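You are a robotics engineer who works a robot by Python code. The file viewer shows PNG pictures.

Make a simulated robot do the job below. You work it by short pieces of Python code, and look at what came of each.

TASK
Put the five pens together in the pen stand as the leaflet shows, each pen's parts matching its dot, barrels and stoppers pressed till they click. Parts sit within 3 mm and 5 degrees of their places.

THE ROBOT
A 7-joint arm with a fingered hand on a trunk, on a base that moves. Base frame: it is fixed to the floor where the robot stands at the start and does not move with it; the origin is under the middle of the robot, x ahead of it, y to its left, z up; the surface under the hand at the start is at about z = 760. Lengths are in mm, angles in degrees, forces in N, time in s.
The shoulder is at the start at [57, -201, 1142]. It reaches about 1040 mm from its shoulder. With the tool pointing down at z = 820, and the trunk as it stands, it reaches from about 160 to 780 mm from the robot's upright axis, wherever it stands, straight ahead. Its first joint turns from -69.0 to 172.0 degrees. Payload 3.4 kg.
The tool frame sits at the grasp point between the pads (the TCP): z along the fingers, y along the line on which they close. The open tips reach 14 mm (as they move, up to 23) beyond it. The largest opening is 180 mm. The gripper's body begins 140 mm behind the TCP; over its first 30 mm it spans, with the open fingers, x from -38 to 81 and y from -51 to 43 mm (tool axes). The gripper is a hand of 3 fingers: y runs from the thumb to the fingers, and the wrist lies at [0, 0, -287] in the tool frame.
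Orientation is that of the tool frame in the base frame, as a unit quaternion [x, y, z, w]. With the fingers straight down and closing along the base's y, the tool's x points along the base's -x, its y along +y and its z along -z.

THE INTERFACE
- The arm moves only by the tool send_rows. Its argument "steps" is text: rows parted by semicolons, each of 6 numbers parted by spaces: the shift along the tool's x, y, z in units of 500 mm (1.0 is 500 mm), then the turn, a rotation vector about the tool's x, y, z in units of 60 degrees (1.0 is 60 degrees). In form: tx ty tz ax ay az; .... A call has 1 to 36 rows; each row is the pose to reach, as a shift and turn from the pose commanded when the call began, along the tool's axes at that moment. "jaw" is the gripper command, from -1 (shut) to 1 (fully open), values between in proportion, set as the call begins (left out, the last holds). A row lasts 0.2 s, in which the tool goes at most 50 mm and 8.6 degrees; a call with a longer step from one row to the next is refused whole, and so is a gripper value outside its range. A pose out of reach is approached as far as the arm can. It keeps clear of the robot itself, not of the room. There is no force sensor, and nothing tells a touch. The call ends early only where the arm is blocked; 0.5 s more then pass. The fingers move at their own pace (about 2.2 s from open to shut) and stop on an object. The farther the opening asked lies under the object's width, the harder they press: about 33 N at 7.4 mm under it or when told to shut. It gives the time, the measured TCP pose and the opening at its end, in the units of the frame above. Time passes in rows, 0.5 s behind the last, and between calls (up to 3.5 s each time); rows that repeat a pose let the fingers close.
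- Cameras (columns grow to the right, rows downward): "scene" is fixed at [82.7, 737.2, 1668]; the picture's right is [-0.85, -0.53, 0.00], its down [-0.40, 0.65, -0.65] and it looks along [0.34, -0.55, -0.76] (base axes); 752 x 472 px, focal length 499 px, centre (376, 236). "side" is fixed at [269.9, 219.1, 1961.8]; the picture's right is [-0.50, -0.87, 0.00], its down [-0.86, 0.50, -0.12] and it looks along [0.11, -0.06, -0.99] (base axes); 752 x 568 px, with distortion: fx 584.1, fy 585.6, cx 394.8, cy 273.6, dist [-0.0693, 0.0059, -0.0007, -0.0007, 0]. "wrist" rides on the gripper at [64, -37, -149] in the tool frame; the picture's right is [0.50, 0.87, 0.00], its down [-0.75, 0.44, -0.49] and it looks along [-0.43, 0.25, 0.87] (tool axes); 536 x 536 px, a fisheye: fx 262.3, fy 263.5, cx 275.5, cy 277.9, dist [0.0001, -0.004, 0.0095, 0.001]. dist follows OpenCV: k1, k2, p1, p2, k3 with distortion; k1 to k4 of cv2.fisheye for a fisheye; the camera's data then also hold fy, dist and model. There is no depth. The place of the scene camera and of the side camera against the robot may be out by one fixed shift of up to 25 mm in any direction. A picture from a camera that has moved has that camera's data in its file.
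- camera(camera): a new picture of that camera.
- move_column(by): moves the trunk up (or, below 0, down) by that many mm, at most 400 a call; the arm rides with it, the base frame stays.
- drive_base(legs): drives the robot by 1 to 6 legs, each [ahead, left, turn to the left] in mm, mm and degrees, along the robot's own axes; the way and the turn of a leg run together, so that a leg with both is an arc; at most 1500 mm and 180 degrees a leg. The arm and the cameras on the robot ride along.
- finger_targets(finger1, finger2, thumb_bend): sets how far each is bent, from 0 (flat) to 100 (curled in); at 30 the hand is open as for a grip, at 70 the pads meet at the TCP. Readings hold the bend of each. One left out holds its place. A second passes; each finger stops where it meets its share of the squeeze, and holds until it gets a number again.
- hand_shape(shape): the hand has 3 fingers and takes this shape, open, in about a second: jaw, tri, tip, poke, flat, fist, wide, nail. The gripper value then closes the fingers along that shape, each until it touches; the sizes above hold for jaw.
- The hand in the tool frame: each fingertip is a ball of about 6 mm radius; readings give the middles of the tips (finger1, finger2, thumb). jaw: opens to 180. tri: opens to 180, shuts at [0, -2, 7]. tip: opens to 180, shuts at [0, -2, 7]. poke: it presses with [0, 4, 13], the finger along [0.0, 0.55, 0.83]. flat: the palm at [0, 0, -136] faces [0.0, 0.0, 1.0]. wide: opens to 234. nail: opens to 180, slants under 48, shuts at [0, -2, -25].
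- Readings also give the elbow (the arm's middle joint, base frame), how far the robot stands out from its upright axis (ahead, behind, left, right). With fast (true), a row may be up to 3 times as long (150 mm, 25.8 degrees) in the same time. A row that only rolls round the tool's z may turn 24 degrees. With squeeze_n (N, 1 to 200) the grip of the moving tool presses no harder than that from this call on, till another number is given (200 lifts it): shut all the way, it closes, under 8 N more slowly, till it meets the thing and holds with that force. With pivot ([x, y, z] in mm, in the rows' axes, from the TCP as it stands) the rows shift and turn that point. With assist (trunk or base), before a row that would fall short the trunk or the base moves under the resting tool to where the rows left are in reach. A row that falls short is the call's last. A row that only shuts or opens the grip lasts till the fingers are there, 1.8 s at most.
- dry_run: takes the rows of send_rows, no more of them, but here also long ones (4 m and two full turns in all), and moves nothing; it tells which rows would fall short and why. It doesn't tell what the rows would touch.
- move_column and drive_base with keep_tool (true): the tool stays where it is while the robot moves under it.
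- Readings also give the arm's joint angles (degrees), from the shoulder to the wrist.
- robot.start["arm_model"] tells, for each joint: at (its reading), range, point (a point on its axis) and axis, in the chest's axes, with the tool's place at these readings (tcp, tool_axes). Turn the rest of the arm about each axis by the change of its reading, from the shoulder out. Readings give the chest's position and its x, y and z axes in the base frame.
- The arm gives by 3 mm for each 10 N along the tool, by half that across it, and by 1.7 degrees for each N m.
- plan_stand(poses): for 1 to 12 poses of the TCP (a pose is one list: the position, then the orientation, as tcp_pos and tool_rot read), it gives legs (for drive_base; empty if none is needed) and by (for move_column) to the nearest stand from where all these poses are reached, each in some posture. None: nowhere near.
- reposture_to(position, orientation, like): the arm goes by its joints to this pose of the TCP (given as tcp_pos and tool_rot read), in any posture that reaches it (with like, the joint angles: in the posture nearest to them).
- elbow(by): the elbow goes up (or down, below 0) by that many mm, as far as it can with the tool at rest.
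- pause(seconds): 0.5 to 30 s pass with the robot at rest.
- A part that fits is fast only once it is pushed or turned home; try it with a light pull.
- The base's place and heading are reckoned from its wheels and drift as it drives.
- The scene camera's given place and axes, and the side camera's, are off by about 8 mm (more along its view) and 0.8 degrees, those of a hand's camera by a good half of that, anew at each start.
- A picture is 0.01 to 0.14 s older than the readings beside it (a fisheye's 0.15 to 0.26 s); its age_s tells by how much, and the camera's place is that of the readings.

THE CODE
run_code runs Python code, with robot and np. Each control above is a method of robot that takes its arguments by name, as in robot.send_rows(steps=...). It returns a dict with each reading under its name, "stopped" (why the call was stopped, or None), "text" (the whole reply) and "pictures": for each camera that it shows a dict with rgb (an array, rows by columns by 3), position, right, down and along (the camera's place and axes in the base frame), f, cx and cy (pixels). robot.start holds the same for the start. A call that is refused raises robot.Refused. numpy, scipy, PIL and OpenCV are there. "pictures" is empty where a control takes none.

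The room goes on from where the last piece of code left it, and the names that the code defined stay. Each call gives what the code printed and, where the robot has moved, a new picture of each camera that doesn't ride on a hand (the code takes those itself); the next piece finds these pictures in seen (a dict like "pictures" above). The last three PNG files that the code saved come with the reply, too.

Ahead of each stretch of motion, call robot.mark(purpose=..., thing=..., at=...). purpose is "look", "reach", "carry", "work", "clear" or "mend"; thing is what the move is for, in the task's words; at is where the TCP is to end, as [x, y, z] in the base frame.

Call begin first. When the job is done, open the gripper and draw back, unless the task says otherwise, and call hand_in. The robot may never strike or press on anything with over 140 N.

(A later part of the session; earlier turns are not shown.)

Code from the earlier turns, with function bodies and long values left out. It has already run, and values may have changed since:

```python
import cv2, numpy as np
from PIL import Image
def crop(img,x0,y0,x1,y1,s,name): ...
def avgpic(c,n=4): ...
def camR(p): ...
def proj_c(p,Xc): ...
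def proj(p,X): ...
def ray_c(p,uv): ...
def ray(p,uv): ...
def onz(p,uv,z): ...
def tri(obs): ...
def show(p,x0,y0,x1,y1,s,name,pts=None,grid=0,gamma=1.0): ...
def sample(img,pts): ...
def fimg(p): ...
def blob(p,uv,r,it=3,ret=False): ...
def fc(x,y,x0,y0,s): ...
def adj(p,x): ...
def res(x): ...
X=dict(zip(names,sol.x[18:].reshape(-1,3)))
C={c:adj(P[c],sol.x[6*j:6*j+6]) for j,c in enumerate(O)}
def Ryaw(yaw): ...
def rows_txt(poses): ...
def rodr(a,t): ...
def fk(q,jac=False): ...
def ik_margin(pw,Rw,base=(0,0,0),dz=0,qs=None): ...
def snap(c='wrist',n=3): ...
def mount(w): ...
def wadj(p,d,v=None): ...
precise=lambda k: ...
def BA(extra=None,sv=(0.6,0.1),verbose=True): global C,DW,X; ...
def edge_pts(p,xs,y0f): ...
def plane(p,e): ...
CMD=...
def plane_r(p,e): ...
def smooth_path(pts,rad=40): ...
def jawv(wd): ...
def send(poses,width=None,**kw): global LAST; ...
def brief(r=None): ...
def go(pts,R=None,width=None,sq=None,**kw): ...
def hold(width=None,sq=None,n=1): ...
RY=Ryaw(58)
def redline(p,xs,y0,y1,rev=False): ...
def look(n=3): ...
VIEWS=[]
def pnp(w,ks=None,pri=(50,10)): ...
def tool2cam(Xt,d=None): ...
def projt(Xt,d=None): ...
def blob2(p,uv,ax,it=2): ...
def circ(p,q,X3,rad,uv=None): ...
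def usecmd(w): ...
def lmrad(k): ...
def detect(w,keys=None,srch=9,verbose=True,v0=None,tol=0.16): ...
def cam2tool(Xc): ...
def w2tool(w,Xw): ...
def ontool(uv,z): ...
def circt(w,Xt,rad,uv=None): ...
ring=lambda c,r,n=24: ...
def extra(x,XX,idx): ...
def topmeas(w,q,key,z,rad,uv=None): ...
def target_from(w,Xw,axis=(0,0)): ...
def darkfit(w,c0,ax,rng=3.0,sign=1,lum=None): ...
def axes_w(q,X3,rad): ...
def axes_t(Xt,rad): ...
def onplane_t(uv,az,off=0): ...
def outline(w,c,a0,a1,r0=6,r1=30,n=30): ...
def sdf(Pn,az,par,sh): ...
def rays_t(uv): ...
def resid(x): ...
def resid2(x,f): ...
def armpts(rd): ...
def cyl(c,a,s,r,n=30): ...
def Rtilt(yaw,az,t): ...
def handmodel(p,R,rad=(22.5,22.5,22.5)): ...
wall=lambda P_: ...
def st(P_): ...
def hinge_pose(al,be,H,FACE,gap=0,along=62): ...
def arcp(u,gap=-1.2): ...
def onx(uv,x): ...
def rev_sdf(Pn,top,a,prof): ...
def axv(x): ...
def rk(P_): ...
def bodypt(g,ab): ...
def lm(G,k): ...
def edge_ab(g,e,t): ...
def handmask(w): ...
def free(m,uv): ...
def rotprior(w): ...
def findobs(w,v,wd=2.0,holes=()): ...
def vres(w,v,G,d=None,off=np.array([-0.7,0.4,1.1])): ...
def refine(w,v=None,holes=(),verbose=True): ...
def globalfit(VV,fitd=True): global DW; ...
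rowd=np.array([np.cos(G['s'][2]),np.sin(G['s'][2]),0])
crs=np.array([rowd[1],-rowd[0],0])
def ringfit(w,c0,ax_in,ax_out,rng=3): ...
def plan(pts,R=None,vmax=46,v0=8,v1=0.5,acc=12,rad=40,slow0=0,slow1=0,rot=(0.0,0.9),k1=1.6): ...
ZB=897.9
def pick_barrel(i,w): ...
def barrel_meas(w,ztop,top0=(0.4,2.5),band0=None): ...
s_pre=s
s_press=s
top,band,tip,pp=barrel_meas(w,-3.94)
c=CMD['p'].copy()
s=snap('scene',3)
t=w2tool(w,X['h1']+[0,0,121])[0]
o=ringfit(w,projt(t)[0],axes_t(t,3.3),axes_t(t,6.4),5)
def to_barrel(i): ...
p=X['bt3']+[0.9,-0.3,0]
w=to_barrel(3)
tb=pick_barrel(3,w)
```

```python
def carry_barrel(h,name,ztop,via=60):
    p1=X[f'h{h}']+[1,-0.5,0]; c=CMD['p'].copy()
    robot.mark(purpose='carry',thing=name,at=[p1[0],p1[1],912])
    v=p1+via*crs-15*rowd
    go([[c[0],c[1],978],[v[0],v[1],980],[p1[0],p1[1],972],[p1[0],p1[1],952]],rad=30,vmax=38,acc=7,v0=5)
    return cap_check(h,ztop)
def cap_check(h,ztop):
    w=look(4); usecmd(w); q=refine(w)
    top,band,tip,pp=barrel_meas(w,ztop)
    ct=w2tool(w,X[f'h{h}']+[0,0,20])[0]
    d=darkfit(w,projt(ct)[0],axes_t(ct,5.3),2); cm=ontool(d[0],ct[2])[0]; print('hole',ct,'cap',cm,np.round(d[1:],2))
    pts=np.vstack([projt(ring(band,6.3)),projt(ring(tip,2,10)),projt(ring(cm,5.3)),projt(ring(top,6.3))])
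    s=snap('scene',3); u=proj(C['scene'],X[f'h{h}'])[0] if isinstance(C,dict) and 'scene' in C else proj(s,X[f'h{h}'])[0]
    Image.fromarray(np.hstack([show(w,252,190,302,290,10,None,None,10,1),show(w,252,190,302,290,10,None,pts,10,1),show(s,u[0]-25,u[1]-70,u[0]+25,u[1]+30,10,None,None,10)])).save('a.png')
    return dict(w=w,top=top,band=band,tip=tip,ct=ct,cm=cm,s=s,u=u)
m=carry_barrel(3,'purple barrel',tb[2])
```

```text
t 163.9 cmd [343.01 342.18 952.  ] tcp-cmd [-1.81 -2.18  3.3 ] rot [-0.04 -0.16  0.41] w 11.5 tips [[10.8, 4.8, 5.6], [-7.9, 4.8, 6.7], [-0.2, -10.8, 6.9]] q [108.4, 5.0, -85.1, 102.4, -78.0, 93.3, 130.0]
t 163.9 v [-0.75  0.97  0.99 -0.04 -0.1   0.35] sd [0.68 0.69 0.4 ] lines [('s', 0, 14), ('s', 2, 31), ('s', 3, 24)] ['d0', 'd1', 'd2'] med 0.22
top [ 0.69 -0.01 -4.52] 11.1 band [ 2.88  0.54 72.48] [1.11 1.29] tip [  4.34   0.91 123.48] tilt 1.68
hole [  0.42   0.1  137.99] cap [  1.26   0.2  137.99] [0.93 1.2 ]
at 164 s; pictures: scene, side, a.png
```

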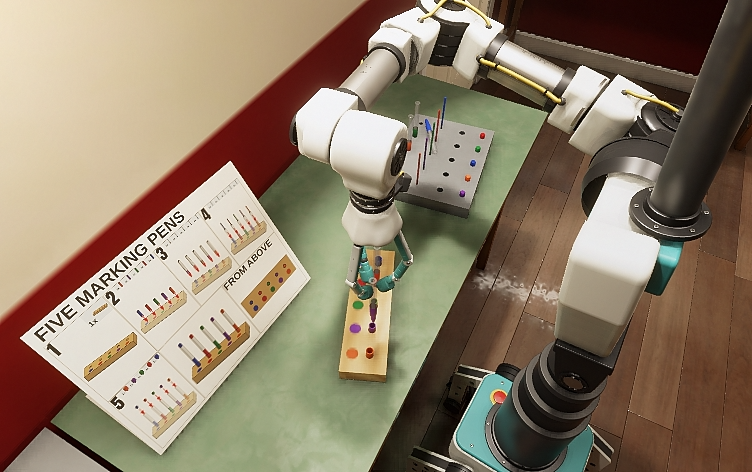

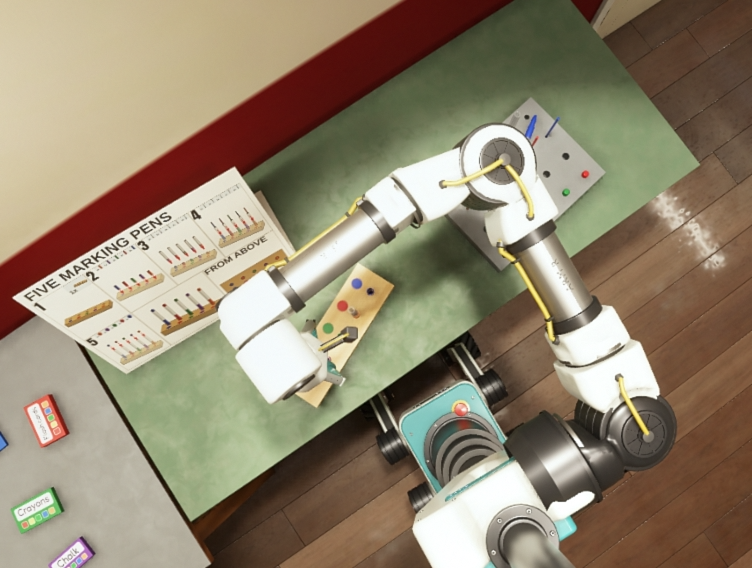

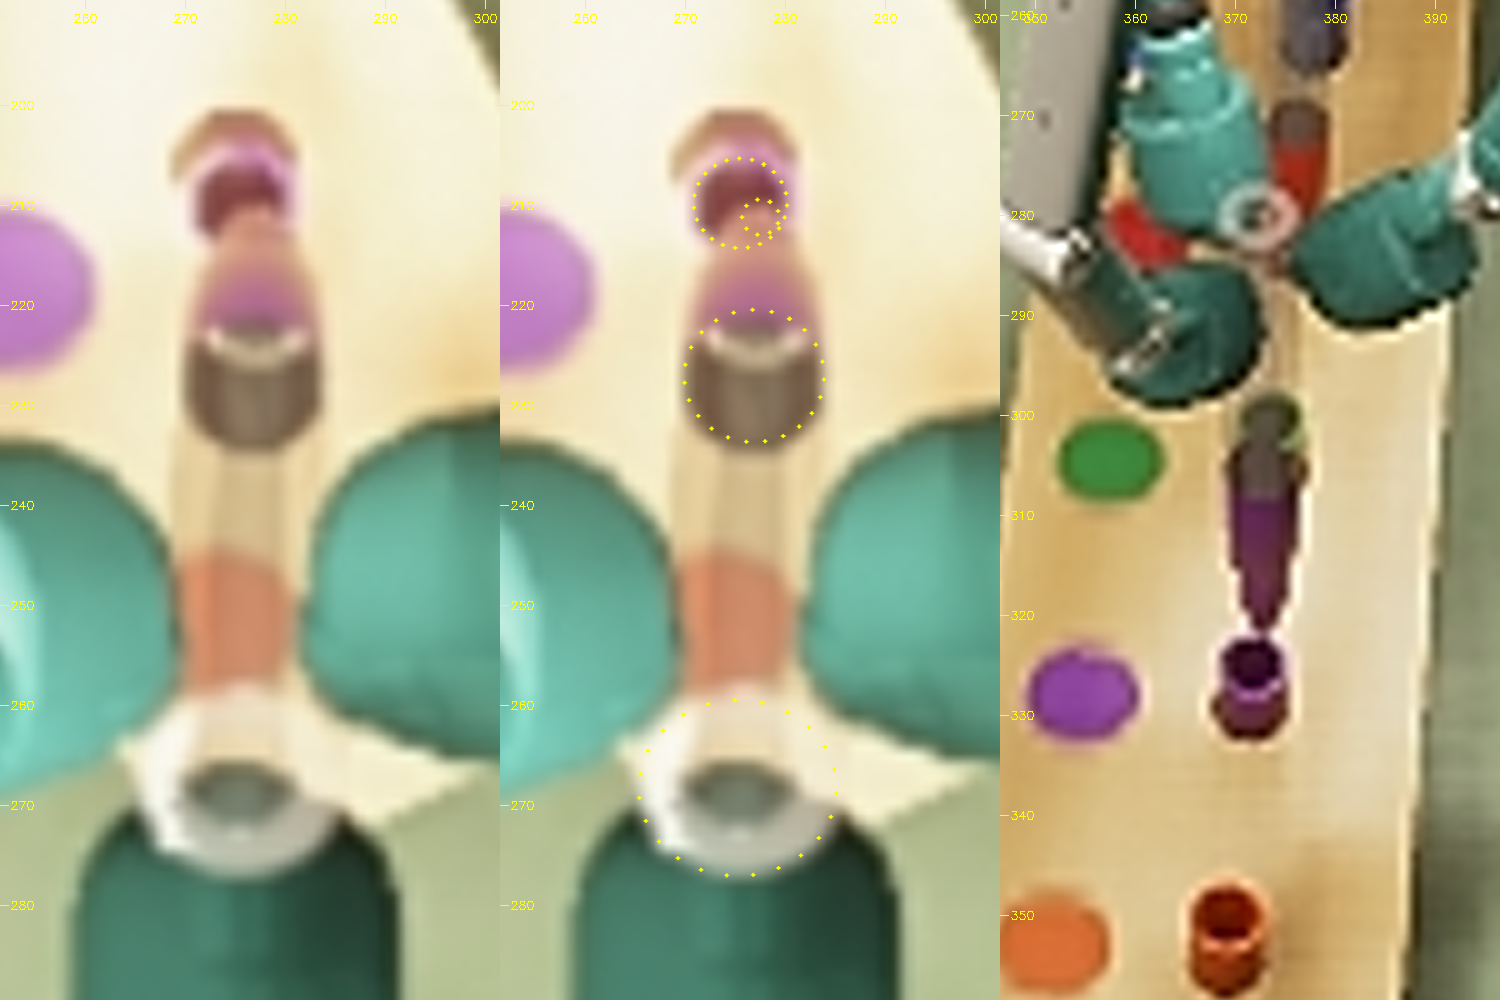

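```python
def bandfit(w,b,rng=4):
    f=fimg(w); ax=axes_t(b,6.3); c0=projt(b)[0]
    ang=np.linspace(0,2*np.pi,72,endpoint=False); D=np.c_[np.cos(ang),np.sin(ang)]@ax.T; U=D/np.linalg.norm(D,axis=1)[:,None]
    k=U[:,1]>-0.2; D=D[k]; U=U[k]
    L=lambda P_:np.sqrt(np.maximum(sample(f,P_).mean(-1),0)+10)
    def sc(c): g=L(c+D+U*0.7)-L(c+D-U*0.7); return np.mean(np.sign(g)*np.sqrt(np.abs(g)))
    best=max(((sc(c0+[dx,dy]),dx,dy) for dx in np.arange(-rng,rng+.01,0.5) for dy in np.arange(-rng,rng+.01,0.5)))
    from scipy.optimize import minimize
    x0=c0+best[1:]; s=minimize(lambda x:-sc(x),x0,method='Nelder-Mead',options=dict(xatol=0.01,fatol=1e-5,initial_simplex=x0+np.vstack([np.zeros(2),0.3*np.eye(2)])))
    return s.x,1,-s.fun
def barrel_meas(w,ztop,top0=(0.5,1.5),band0=(0.5,1)):
    t=np.array([top0[0],top0[1],ztop])
    o=ringfit(w,projt(t)[0],axes_t(t,3.3),axes_t(t,6.4),5); top=ontool(o[0],ztop)[0]
    b=np.array([band0[0],band0[1],ztop+77.])
    d=bandfit(w,b); band=ontool(d[0],b[2])[0]
    a=(band-top)/77; tip=top+a*128
    print('top',top,round(o[1],1),'band',band,np.round(d[2],2),'tip',tip,'tilt',np.degrees(np.arctan(np.hypot(*a[:2]))).round(2))
    return top,band,tip,[o[0],d[0]]
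m['top'],m['band'],m['tip'],_=barrel_meas(m['w'],tb[2])
def insert_barrel(m,name,zp=905):
    c=CMD['p'].copy(); R=CMD['R']; f2=lambda d:R.apply([d[0],d[1],0])
    d1=f2(m['cm']-m['tip']); d2=f2(m['ct']-m['top']); print('d1',d1,d2)
    zs=c[2]-(m['ct'][2]-(m['top'][2]+104))-2.5; print('seat',zs)
    P=plan([c+d1+[0,0,-5],c+d1+[0,0,-19],np.r_[(c+d2)[:2],zs+3]],rad=5,vmax=8,acc=3,v0=4,v1=3)
    send(P); e=CMD['p'].copy()
    robot.mark(purpose='work',thing=name,at=[e[0],e[1],zs-6])
    send([(np.r_[e[:2],zs+dz],R) for dz in (0.5,-2,-4.5,-6.5,-6.5)]); brief()
    w=look(3); usecmd(w); refine(w); s1=snap('scene',4); barrel_meas(w,m['top'][2])
    send([(np.r_[e[:2],zs+dz],R) for dz in (-2.5,2.5,7,8.5,8.5)]); brief()
    w2=look(3); usecmd(w2); s2=snap('scene',4); barrel_meas(w2,m['top'][2]); u=m['u']
    Image.fromarray(np.hstack([show(x,252,190,302,290,10,None,None,10,1) for x in (w,w2)]+[show(s,u[0]-20,u[1]-70,u[0]+20,u[1]+30,10,None,None,10) for s in (s1,s2)])).save('a.png')
    m['zs']=zs
insert_barrel(m,'purple barrel')
```

```text
top [ 1.16 -0.28 -4.52] 11.2 band [ 1.97  0.94 72.48] 1.75 tip [  2.5    1.74 123.48] tilt 1.09
d1 [1.97 0.23 0.  ] [0.07 0.83 0.  ]
seat 910.9863452472896
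t 166.6 cmd [343.08 343.   904.49] tcp-cmd [-2.98 -0.2   7.61] rot [ 0.31 -0.09  0.31] w 12.4 tips [[10.9, 5.5, 5.8], [-8.0, 4.9, 6.6], [-0.3, -10.3, 5.5]] q [105.1, 4.8, -88.5, 103.7, -82.1, 90.2, 130.7]
t 166.6 v [-0.9   0.89  5.13  0.15 -0.11  0.39] sd [0.6  0.61 0.36] lines [('s', 0, 14), ('s', 2, 29), ('s', 3, 23)] ['d0', 'd1', 'd2'] med 0.21
top [ 0.43  0.78 -4.52] 11.8 band [ 1.33 -0.19 72.48] 1.69 tip [  1.93  -0.84 123.48] tilt 0.99
t 167.8 cmd [343.08 343.   919.49] tcp-cmd [-3.98 -0.8   1.11] rot [ 0.06 -0.1   0.31] w 11.6 tips [[10.9, 5.5, 5.8], [-7.9, 4.9, 6.7], [-0.7, -10.0, 7.2]] q [105.9, 4.9, -87.7, 103.6, -81.1, 91.0, 130.6]
top [ 1.17  0.44 -4.52] 11.4 band [ 1.44 -0.19 72.48] 1.68 tip [  1.63  -0.61 123.48] tilt 0.51
at 168 s; pictures: scene, side, a.png
```

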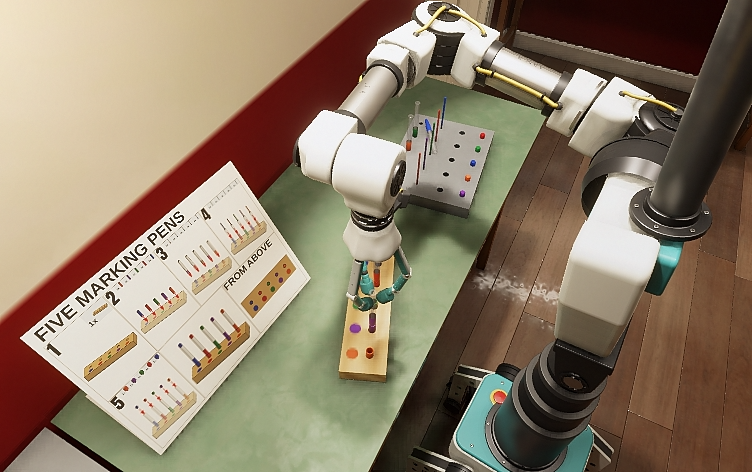

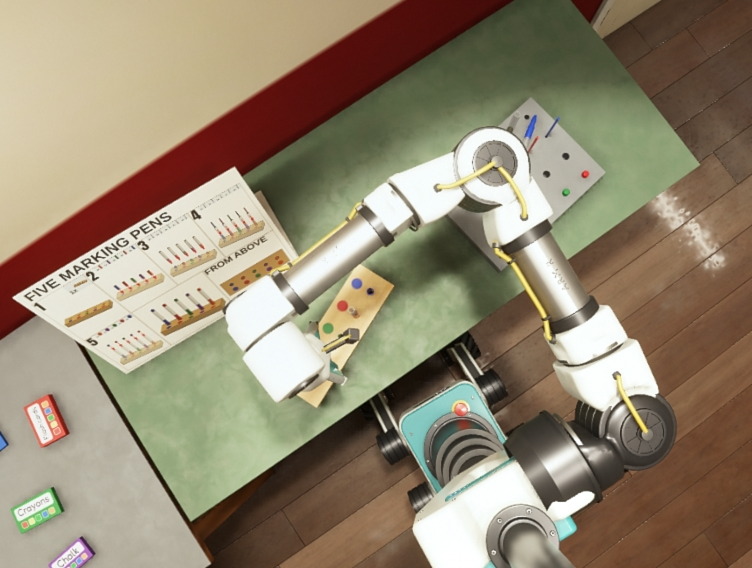

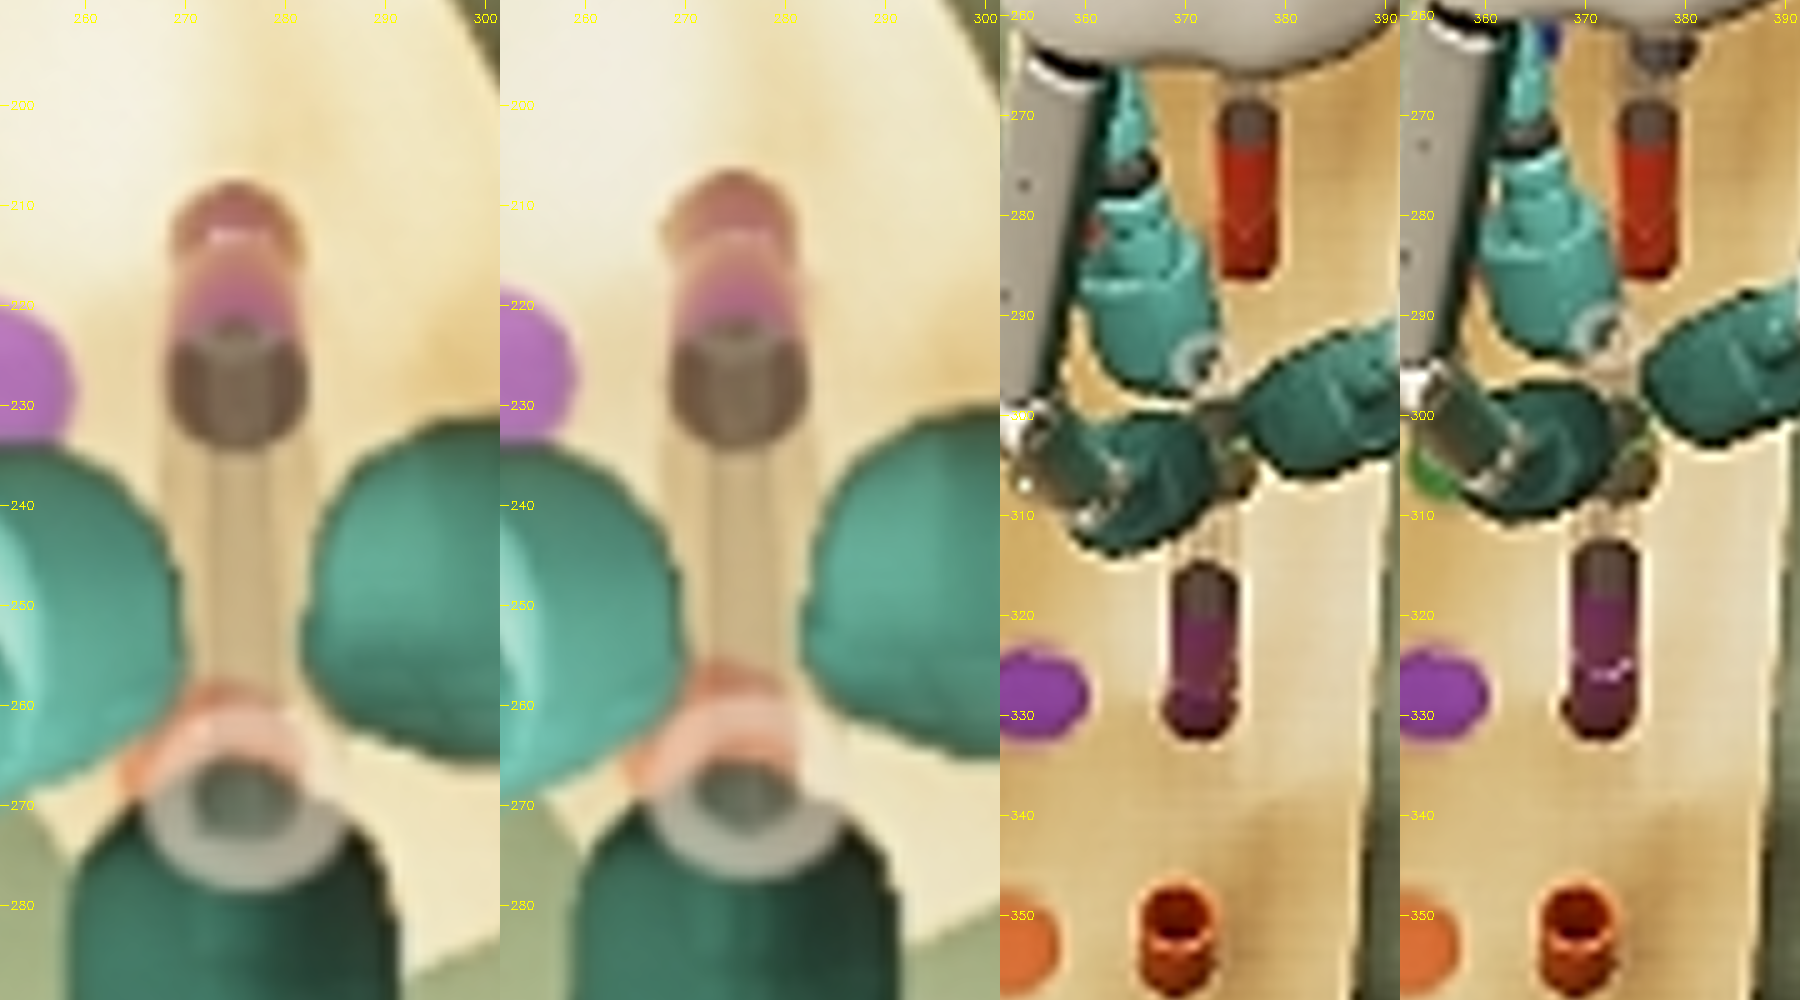

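```python
def setdown(m,name):
    c=CMD['p'].copy(); zs=m['zs']; R=CMD['R']
    robot.mark(purpose='carry',thing=name,at=[c[0],c[1],zs-2])
    send([(np.r_[c[:2],zs+dz],R) for dz in (4,-0.5,-3,-3.5)])
    robot.mark(purpose='clear',thing=name,at=[c[0],c[1],950])
    send([(np.r_[c[:2],zs+dz],R) for dz in (-3,-1.5)],width=33); brief()
setdown(m,'purple barrel')
p=X['bt2']+[0.9,-0.3,0]
robot.mark(purpose='reach',thing='orange barrel',at=[p[0],p[1],ZB-5.7])
w=to_barrel(2)
tb=pick_barrel(2,w)
```

```text
t 170.7 cmd [343.08 343.   909.49] tcp-cmd [-2.58 -0.9   1.41] rot [ 0.06 -0.1   0.41] w 31.9 tips [[20.1, 12.0, 7.4], [-19.8, 10.8, 8.4], [0.3, -21.7, 7.4]] q [105.1, 4.9, -88.5, 103.7, -82.1, 90.3, 130.6]
t 174.6 cmd [ 543.18 -144.97  922.  ] tcp-cmd [-0.68 -0.63  1.9 ] rot [0.   0.   0.41] w 32.0 tips [[20.1, 12.0, 7.4], [-19.8, 10.8, 8.4], [0.3, -21.7, 7.4]] q [101.1, 63.6, -84.2, 91.0, -88.4, 99.2, 59.2]
t 174.6 v [-1.09  1.18  2.16  0.   -0.04  0.5 ] sd [0.55 0.43 0.23] lines [('r', 0, 36), ('r', 1, 19), ('r', 2, 30), ('r', 3, 22)] ['rh0', 'rh1', 'rh2'] med 0.22
t 176.4 cmd [ 543.65 -145.99  892.2 ] tcp-cmd [-1.25  1.29  0.9 ] rot [ 0.06 -0.1   0.41] w 32.0 tips [[20.1, 12.0, 7.4], [-19.8, 10.8, 8.4], [0.3, -21.7, 7.4]] q [98.3, 64.2, -84.8, 91.6, -89.7, 96.1, 59.1]
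t 176.4 v [-1.29  1.41  0.47 -0.05 -0.06  0.47] sd [0.46 0.36 0.2 ] lines [('r', 0, 36), ('r', 1, 17), ('r', 2, 32), ('r', 3, 20)] ['rh0', 'rh1', 'rh2'] med 0.22
pre [-0.22 -0.34 -5.29] (array([274.96, 269.43]), np.float64(8.016999767923375)) [ 0.34 -0.03 -5.29]
t 177.8 cmd [ 543.65 -145.99  892.2 ] tcp-cmd [-0.75  1.19  1.3 ] rot [ 0.06 -0.1   0.41] w 9.8 tips [[9.8, 6.1, 6.5], [-8.3, 5.3, 7.0], [0.9, -11.3, 7.0]] q [98.3, 64.1, -84.8, 91.5, -89.6, 96.1, 59.1]
held (array([275.46, 269.41]), np.float64(12.250469059994717)) [[ 0.51  0.24 -5.29]]
at 178 s; pictures: scene, side, a.png
```

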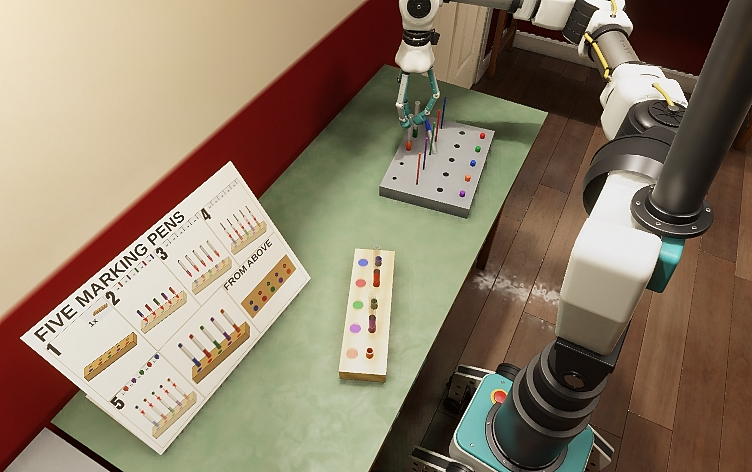

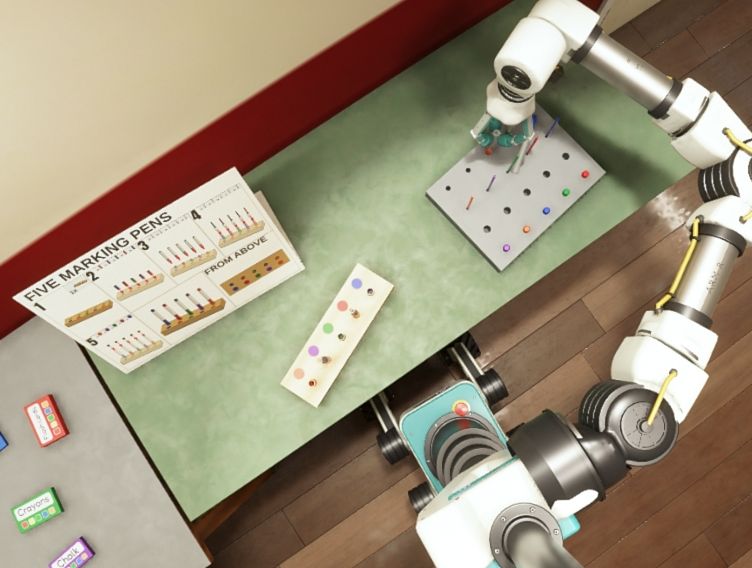

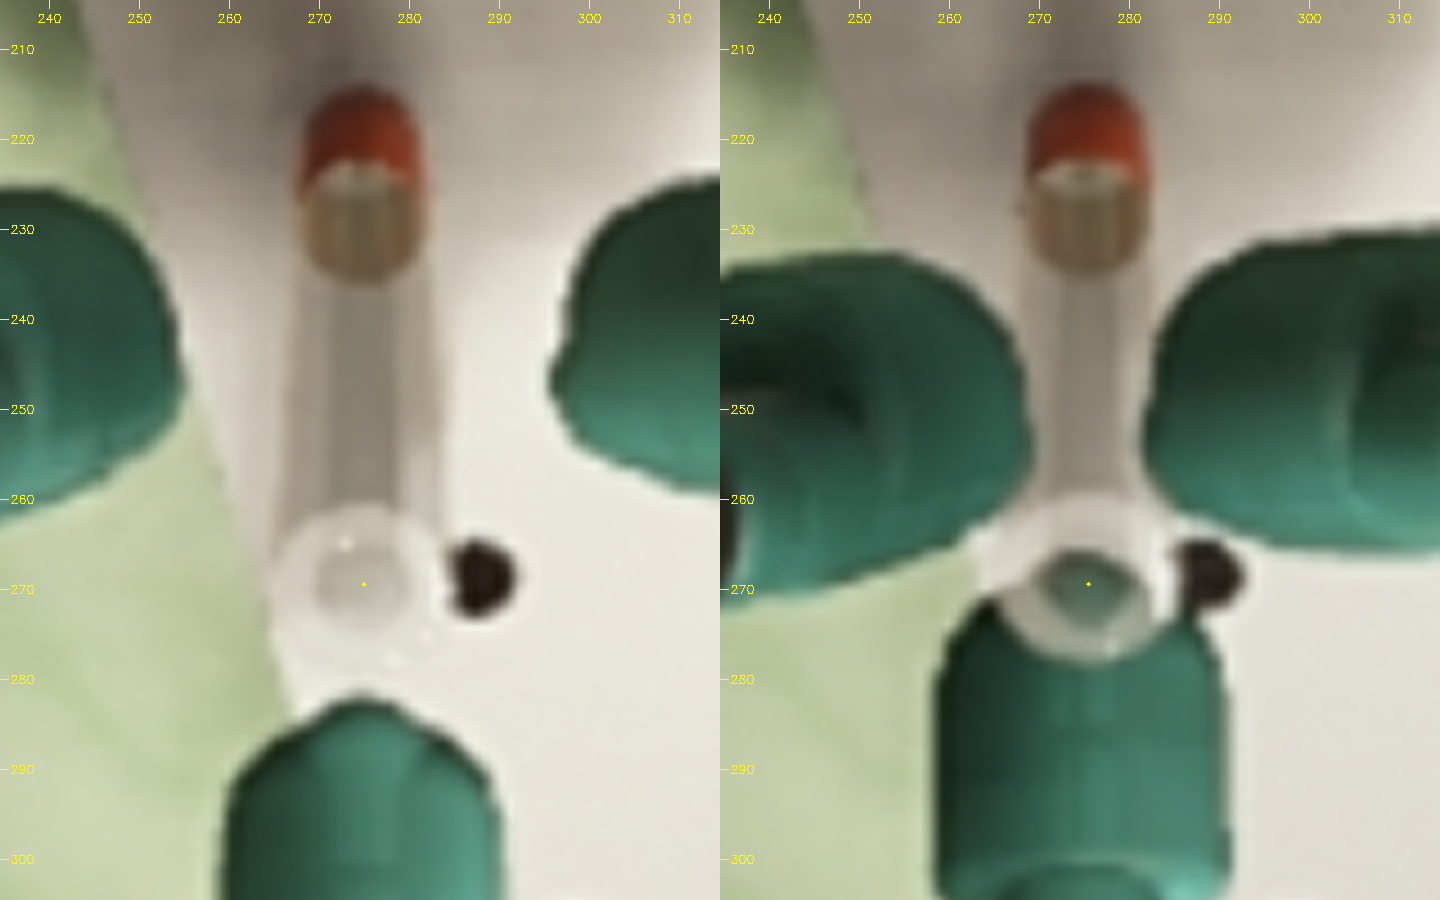

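```python
m=carry_barrel(4,'orange barrel',tb[2],via=66)
```

```text
t 183.9 cmd [318.99 388.15 952.  ] tcp-cmd [-3.69 -1.05  2.7 ] rot [ 0.06 -0.1   0.41] w 9.9 tips [[9.9, 4.6, 7.3], [-8.1, 4.5, 7.0], [0.9, -11.3, 7.0]] q [109.5, -2.7, -84.8, 98.4, -77.6, 92.8, 133.6]
t 183.9 v [-0.56  1.32  0.68 -0.04 -0.01  0.39] sd [0.66 0.66 0.4 ] lines [('s', 0, 14), ('s', 2, 36), ('s', 3, 31)] ['d0', 'd1', 'd2', 'd3'] med 0.22
top [ 0.7  -0.09 -5.29] 12.2 band [ 1.33 -0.38 71.71] 1.6 tip [  1.74  -0.58 122.71] tilt 0.51
hole [  0.5   -0.38 137.67] cap [  1.15  -0.31 137.67] [0.97 0.97]
at 184 s; pictures: scene, side, a.png
```

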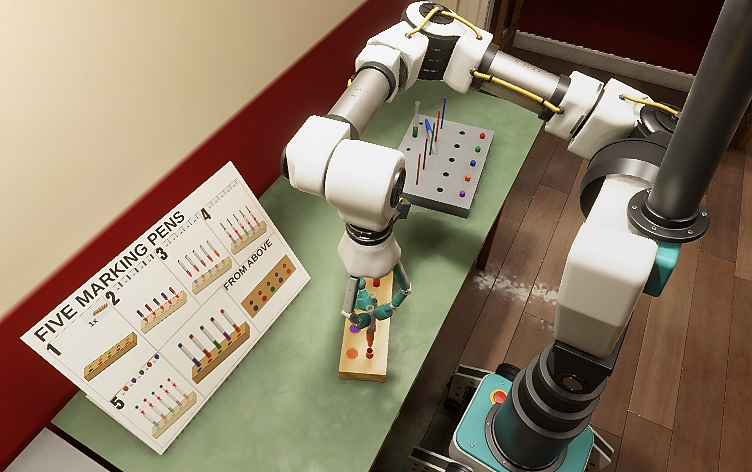

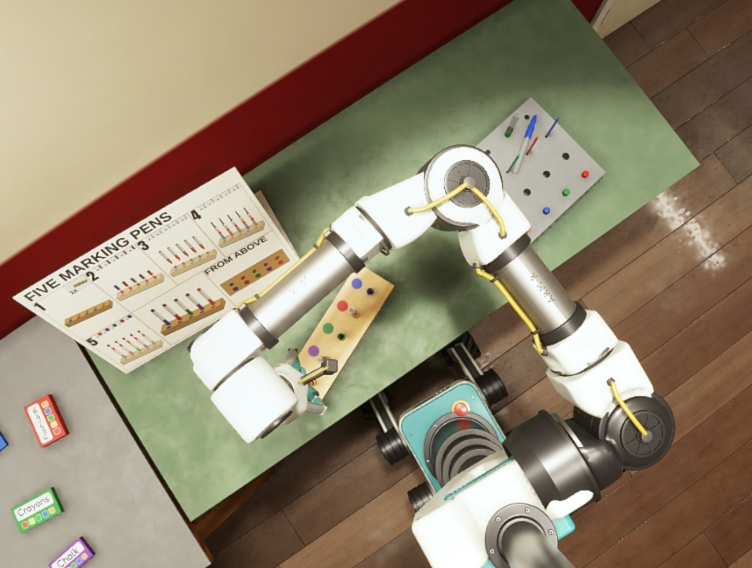

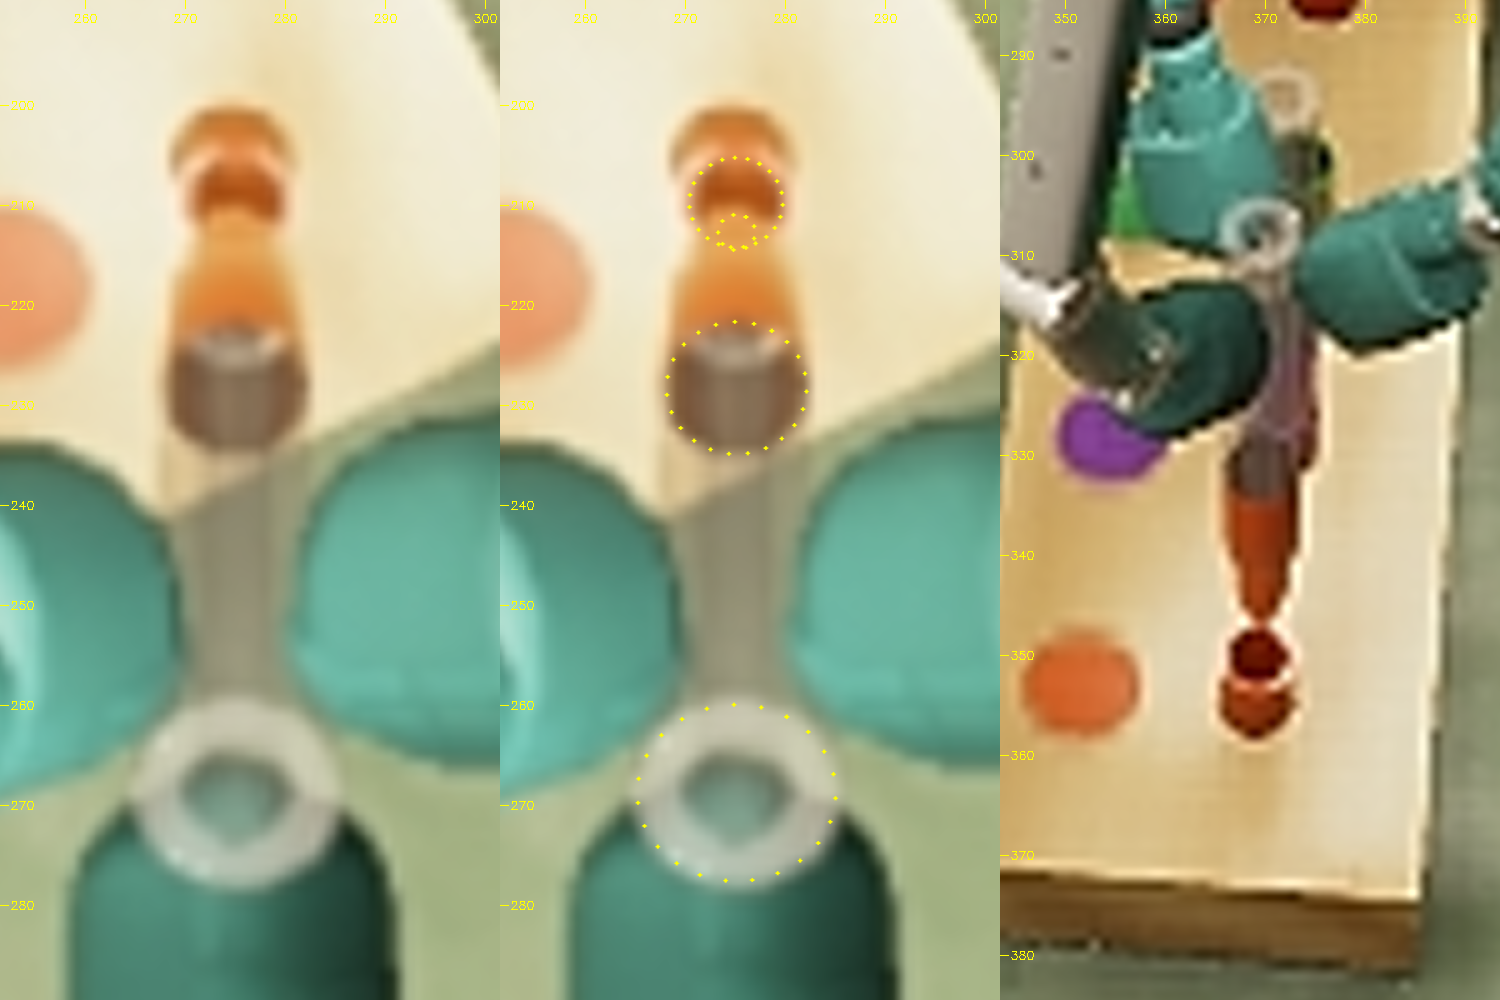

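```python
insert_barrel(m,'orange barrel')
```

```text
d1 [0.09 0.64 0.  ] [0.35 0.03 0.  ]
seat 910.5376766368112
t 186.6 cmd [319.34 388.17 904.04] tcp-cmd [-3.14 -0.87  6.56] rot [0.26 0.01 0.41] w 10.7 tips [[9.3, 4.9, 6.1], [-8.1, 4.5, 7.0], [-0.3, -10.3, 6.3]] q [106.2, -2.6, -88.4, 99.7, -81.4, 89.6, 134.1]
t 186.6 v [-0.96  0.08  4.22  0.1  -0.05  0.42] sd [0.59 0.54 0.35] lines [('s', 0, 14), ('s', 2, 36), ('s', 3, 30)] ['d0', 'd1', 'd2', 'd3'] med 0.22
top [-0.11  0.28 -5.29] 12.1 band [-0.03  0.4  71.71] 1.57 tip [  0.02   0.48 122.71] tilt 0.11
t 187.9 cmd [319.34 388.17 919.04] tcp-cmd [-2.64 -1.17  1.06] rot [0.1  0.06 0.41] w 10.1 tips [[10.0, 5.7, 7.2], [-9.0, 3.7, 7.3], [-0.3, -10.3, 6.3]] q [107.1, -2.7, -87.5, 99.4, -80.4, 90.4, 134.0]
top [ 0.38  0.31 -5.29] 12.6 band [ 0.6   0.14 71.71] 1.55 tip [  0.75   0.02 122.71] tilt 0.21
at 188 s; pictures: scene, side, a.png
```

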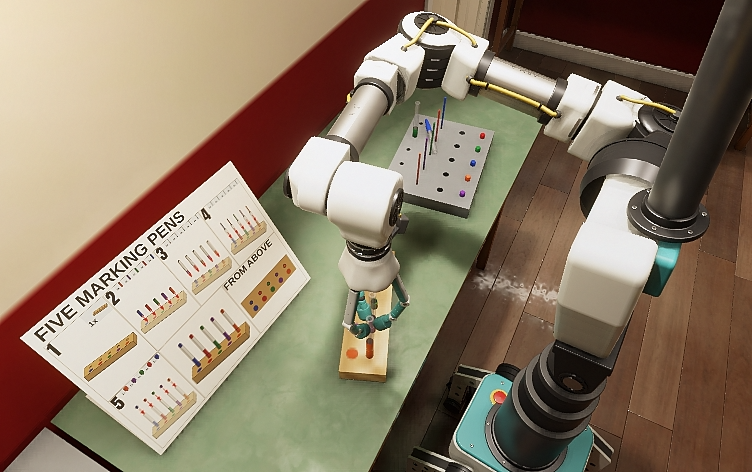

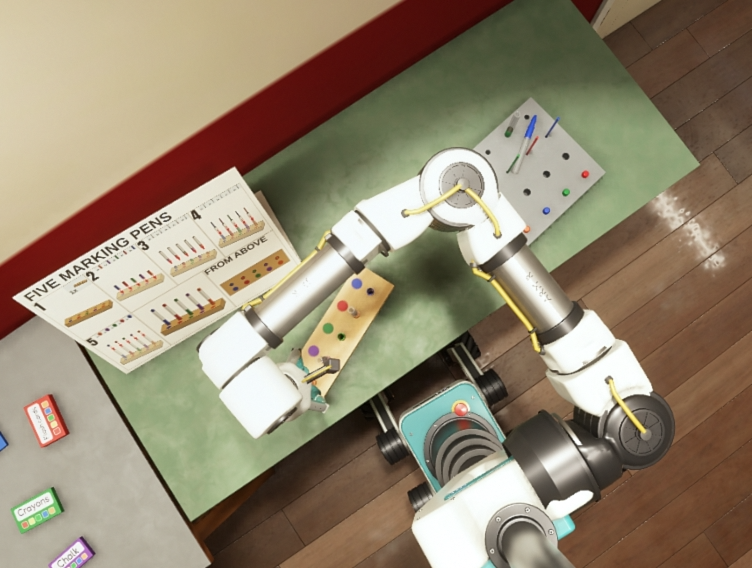

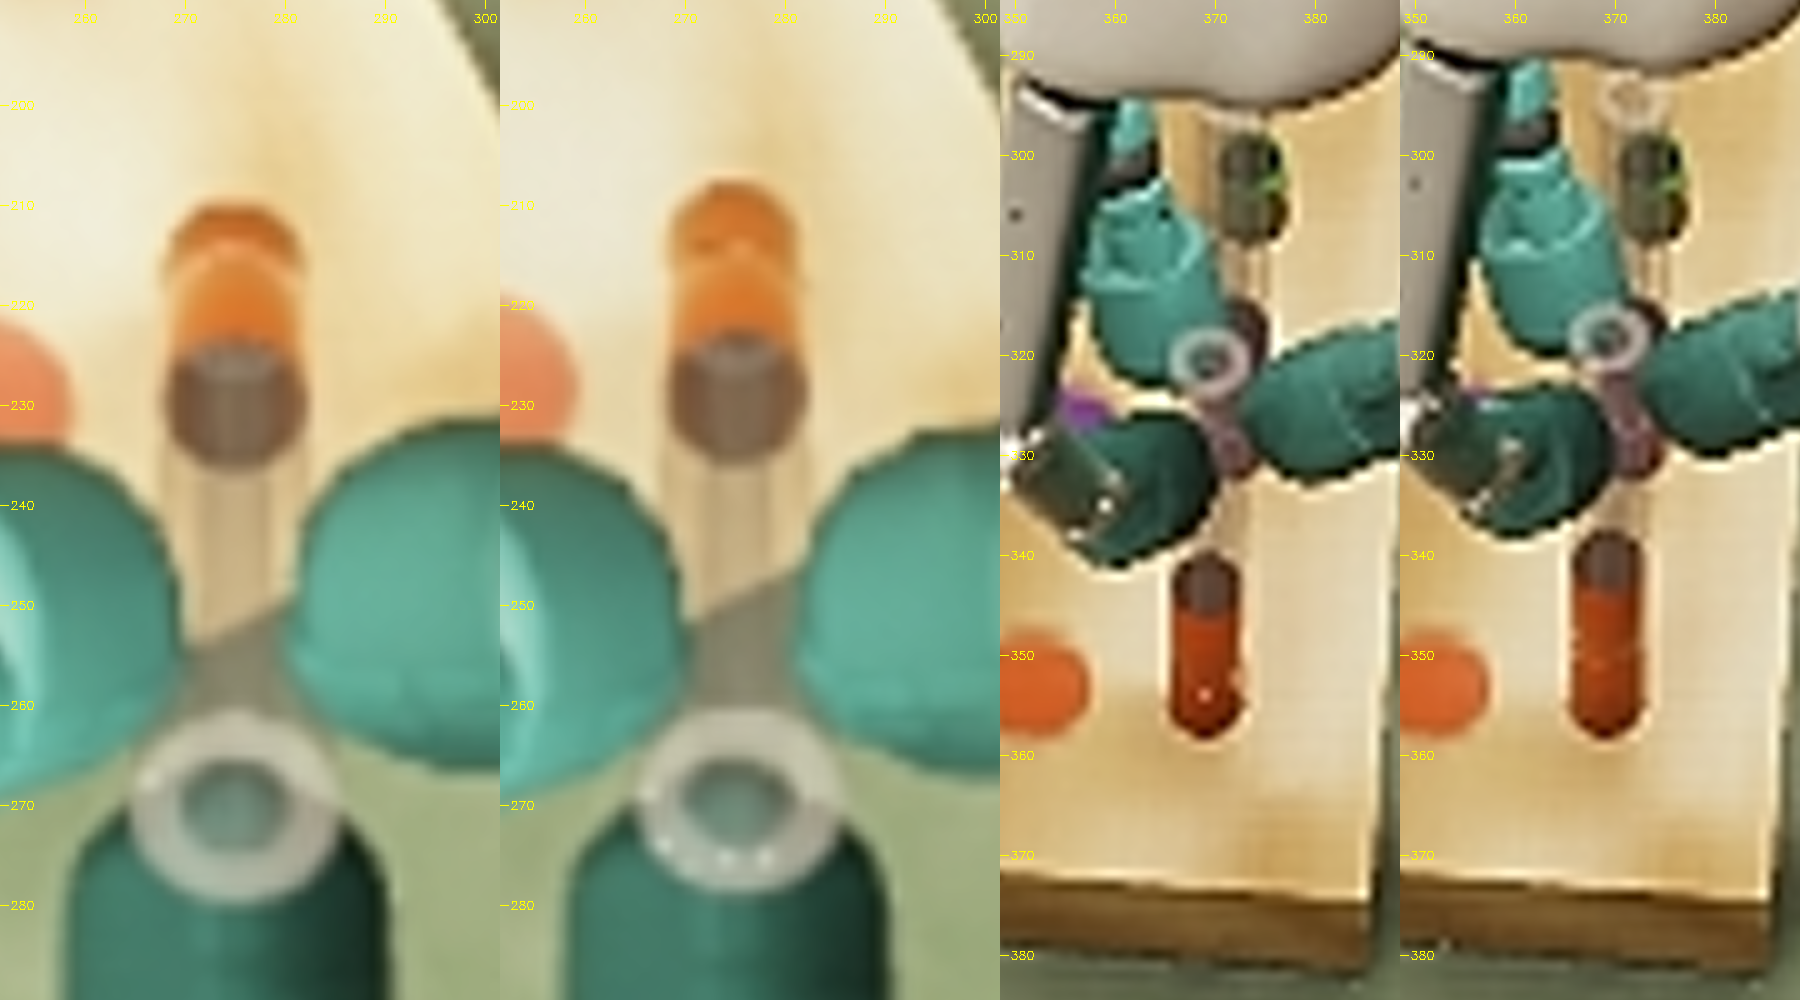

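```python
setdown(m,'orange barrel')
p=X['bt1']+[0.9,-0.3,0]
robot.mark(purpose='reach',thing='green barrel',at=[p[0],p[1],ZB-5.7])
w=to_barrel(1); wb1=w
tb=pick_barrel(1,w); wb2=VIEWS[-2]
Image.fromarray(wb1['rgb']).resize((1072,1072),Image.BICUBIC).save('b.png')
```

```text
t 190.4 cmd [319.34 388.17 909.04] tcp-cmd [-2.24  0.73  0.96] rot [ 0.06 -0.1   0.41] w 32.3 tips [[19.0, 11.0, 7.3], [-20.0, 11.2, 7.2], [0.4, -22.2, 7.5]] q [106.3, -2.8, -88.4, 99.6, -81.3, 89.7, 134.2]
t 195.2 cmd [ 555.3  -199.75  922.  ] tcp-cmd [-1.4  -0.35  1.2 ] rot [ 0.06 -0.1   0.41] w 32.3 tips [[19.0, 11.0, 7.3], [-20.0, 11.2, 7.2], [0.4, -22.2, 7.5]] q [100.3, 65.8, -83.6, 84.5, -89.9, 99.4, 50.4]
t 195.2 v [-0.96  0.67  0.55 -0.03 -0.09  0.43] sd [0.54 0.42 0.33] lines [('r', 0, 36), ('r', 1, 21), ('r', 2, 24), ('r', 3, 14)] ['rh0', 'rh1'] med 0.21
t 196.5 cmd [ 555.67 -200.05  892.2 ] tcp-cmd [-0.77  1.35  3.3 ] rot [0.1  0.06 0.41] w 32.3 tips [[19.0, 11.0, 7.3], [-20.0, 11.2, 7.2], [0.4, -22.2, 7.5]] q [97.7, 66.2, -84.1, 85.2, -90.6, 96.4, 50.6]
t 196.5 v [-0.99  1.38  4.4   0.02 -0.06  0.43] sd [0.51 0.35 0.31] lines [('r', 0, 36), ('r', 1, 20), ('r', 2, 25), ('r', 3, 12)] ['rh0', 'rh1'] med 0.22
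pre [ 0.65 -0.59 -1.27] (array([275.24, 264.81]), np.float64(7.343765412371899)) [ 1.51 -0.49 -1.27]
t 198.0 cmd [ 555.67 -200.05  892.2 ] tcp-cmd [-0.67  1.35  3.1 ] rot [ 0.06 -0.1   0.41] w 7.4 tips [[11.1, 6.3, 7.2], [-10.2, 5.8, 6.8], [0.6, -5.6, 7.8]] q [97.7, 66.2, -84.1, 85.2, -90.6, 96.4, 50.6]
held (array([281.  , 270.47]), np.float64(12.609644992195282)) [[-0.2   4.84 -1.27]]
at 198 s; pictures: scene, side, a.png, b.png
```

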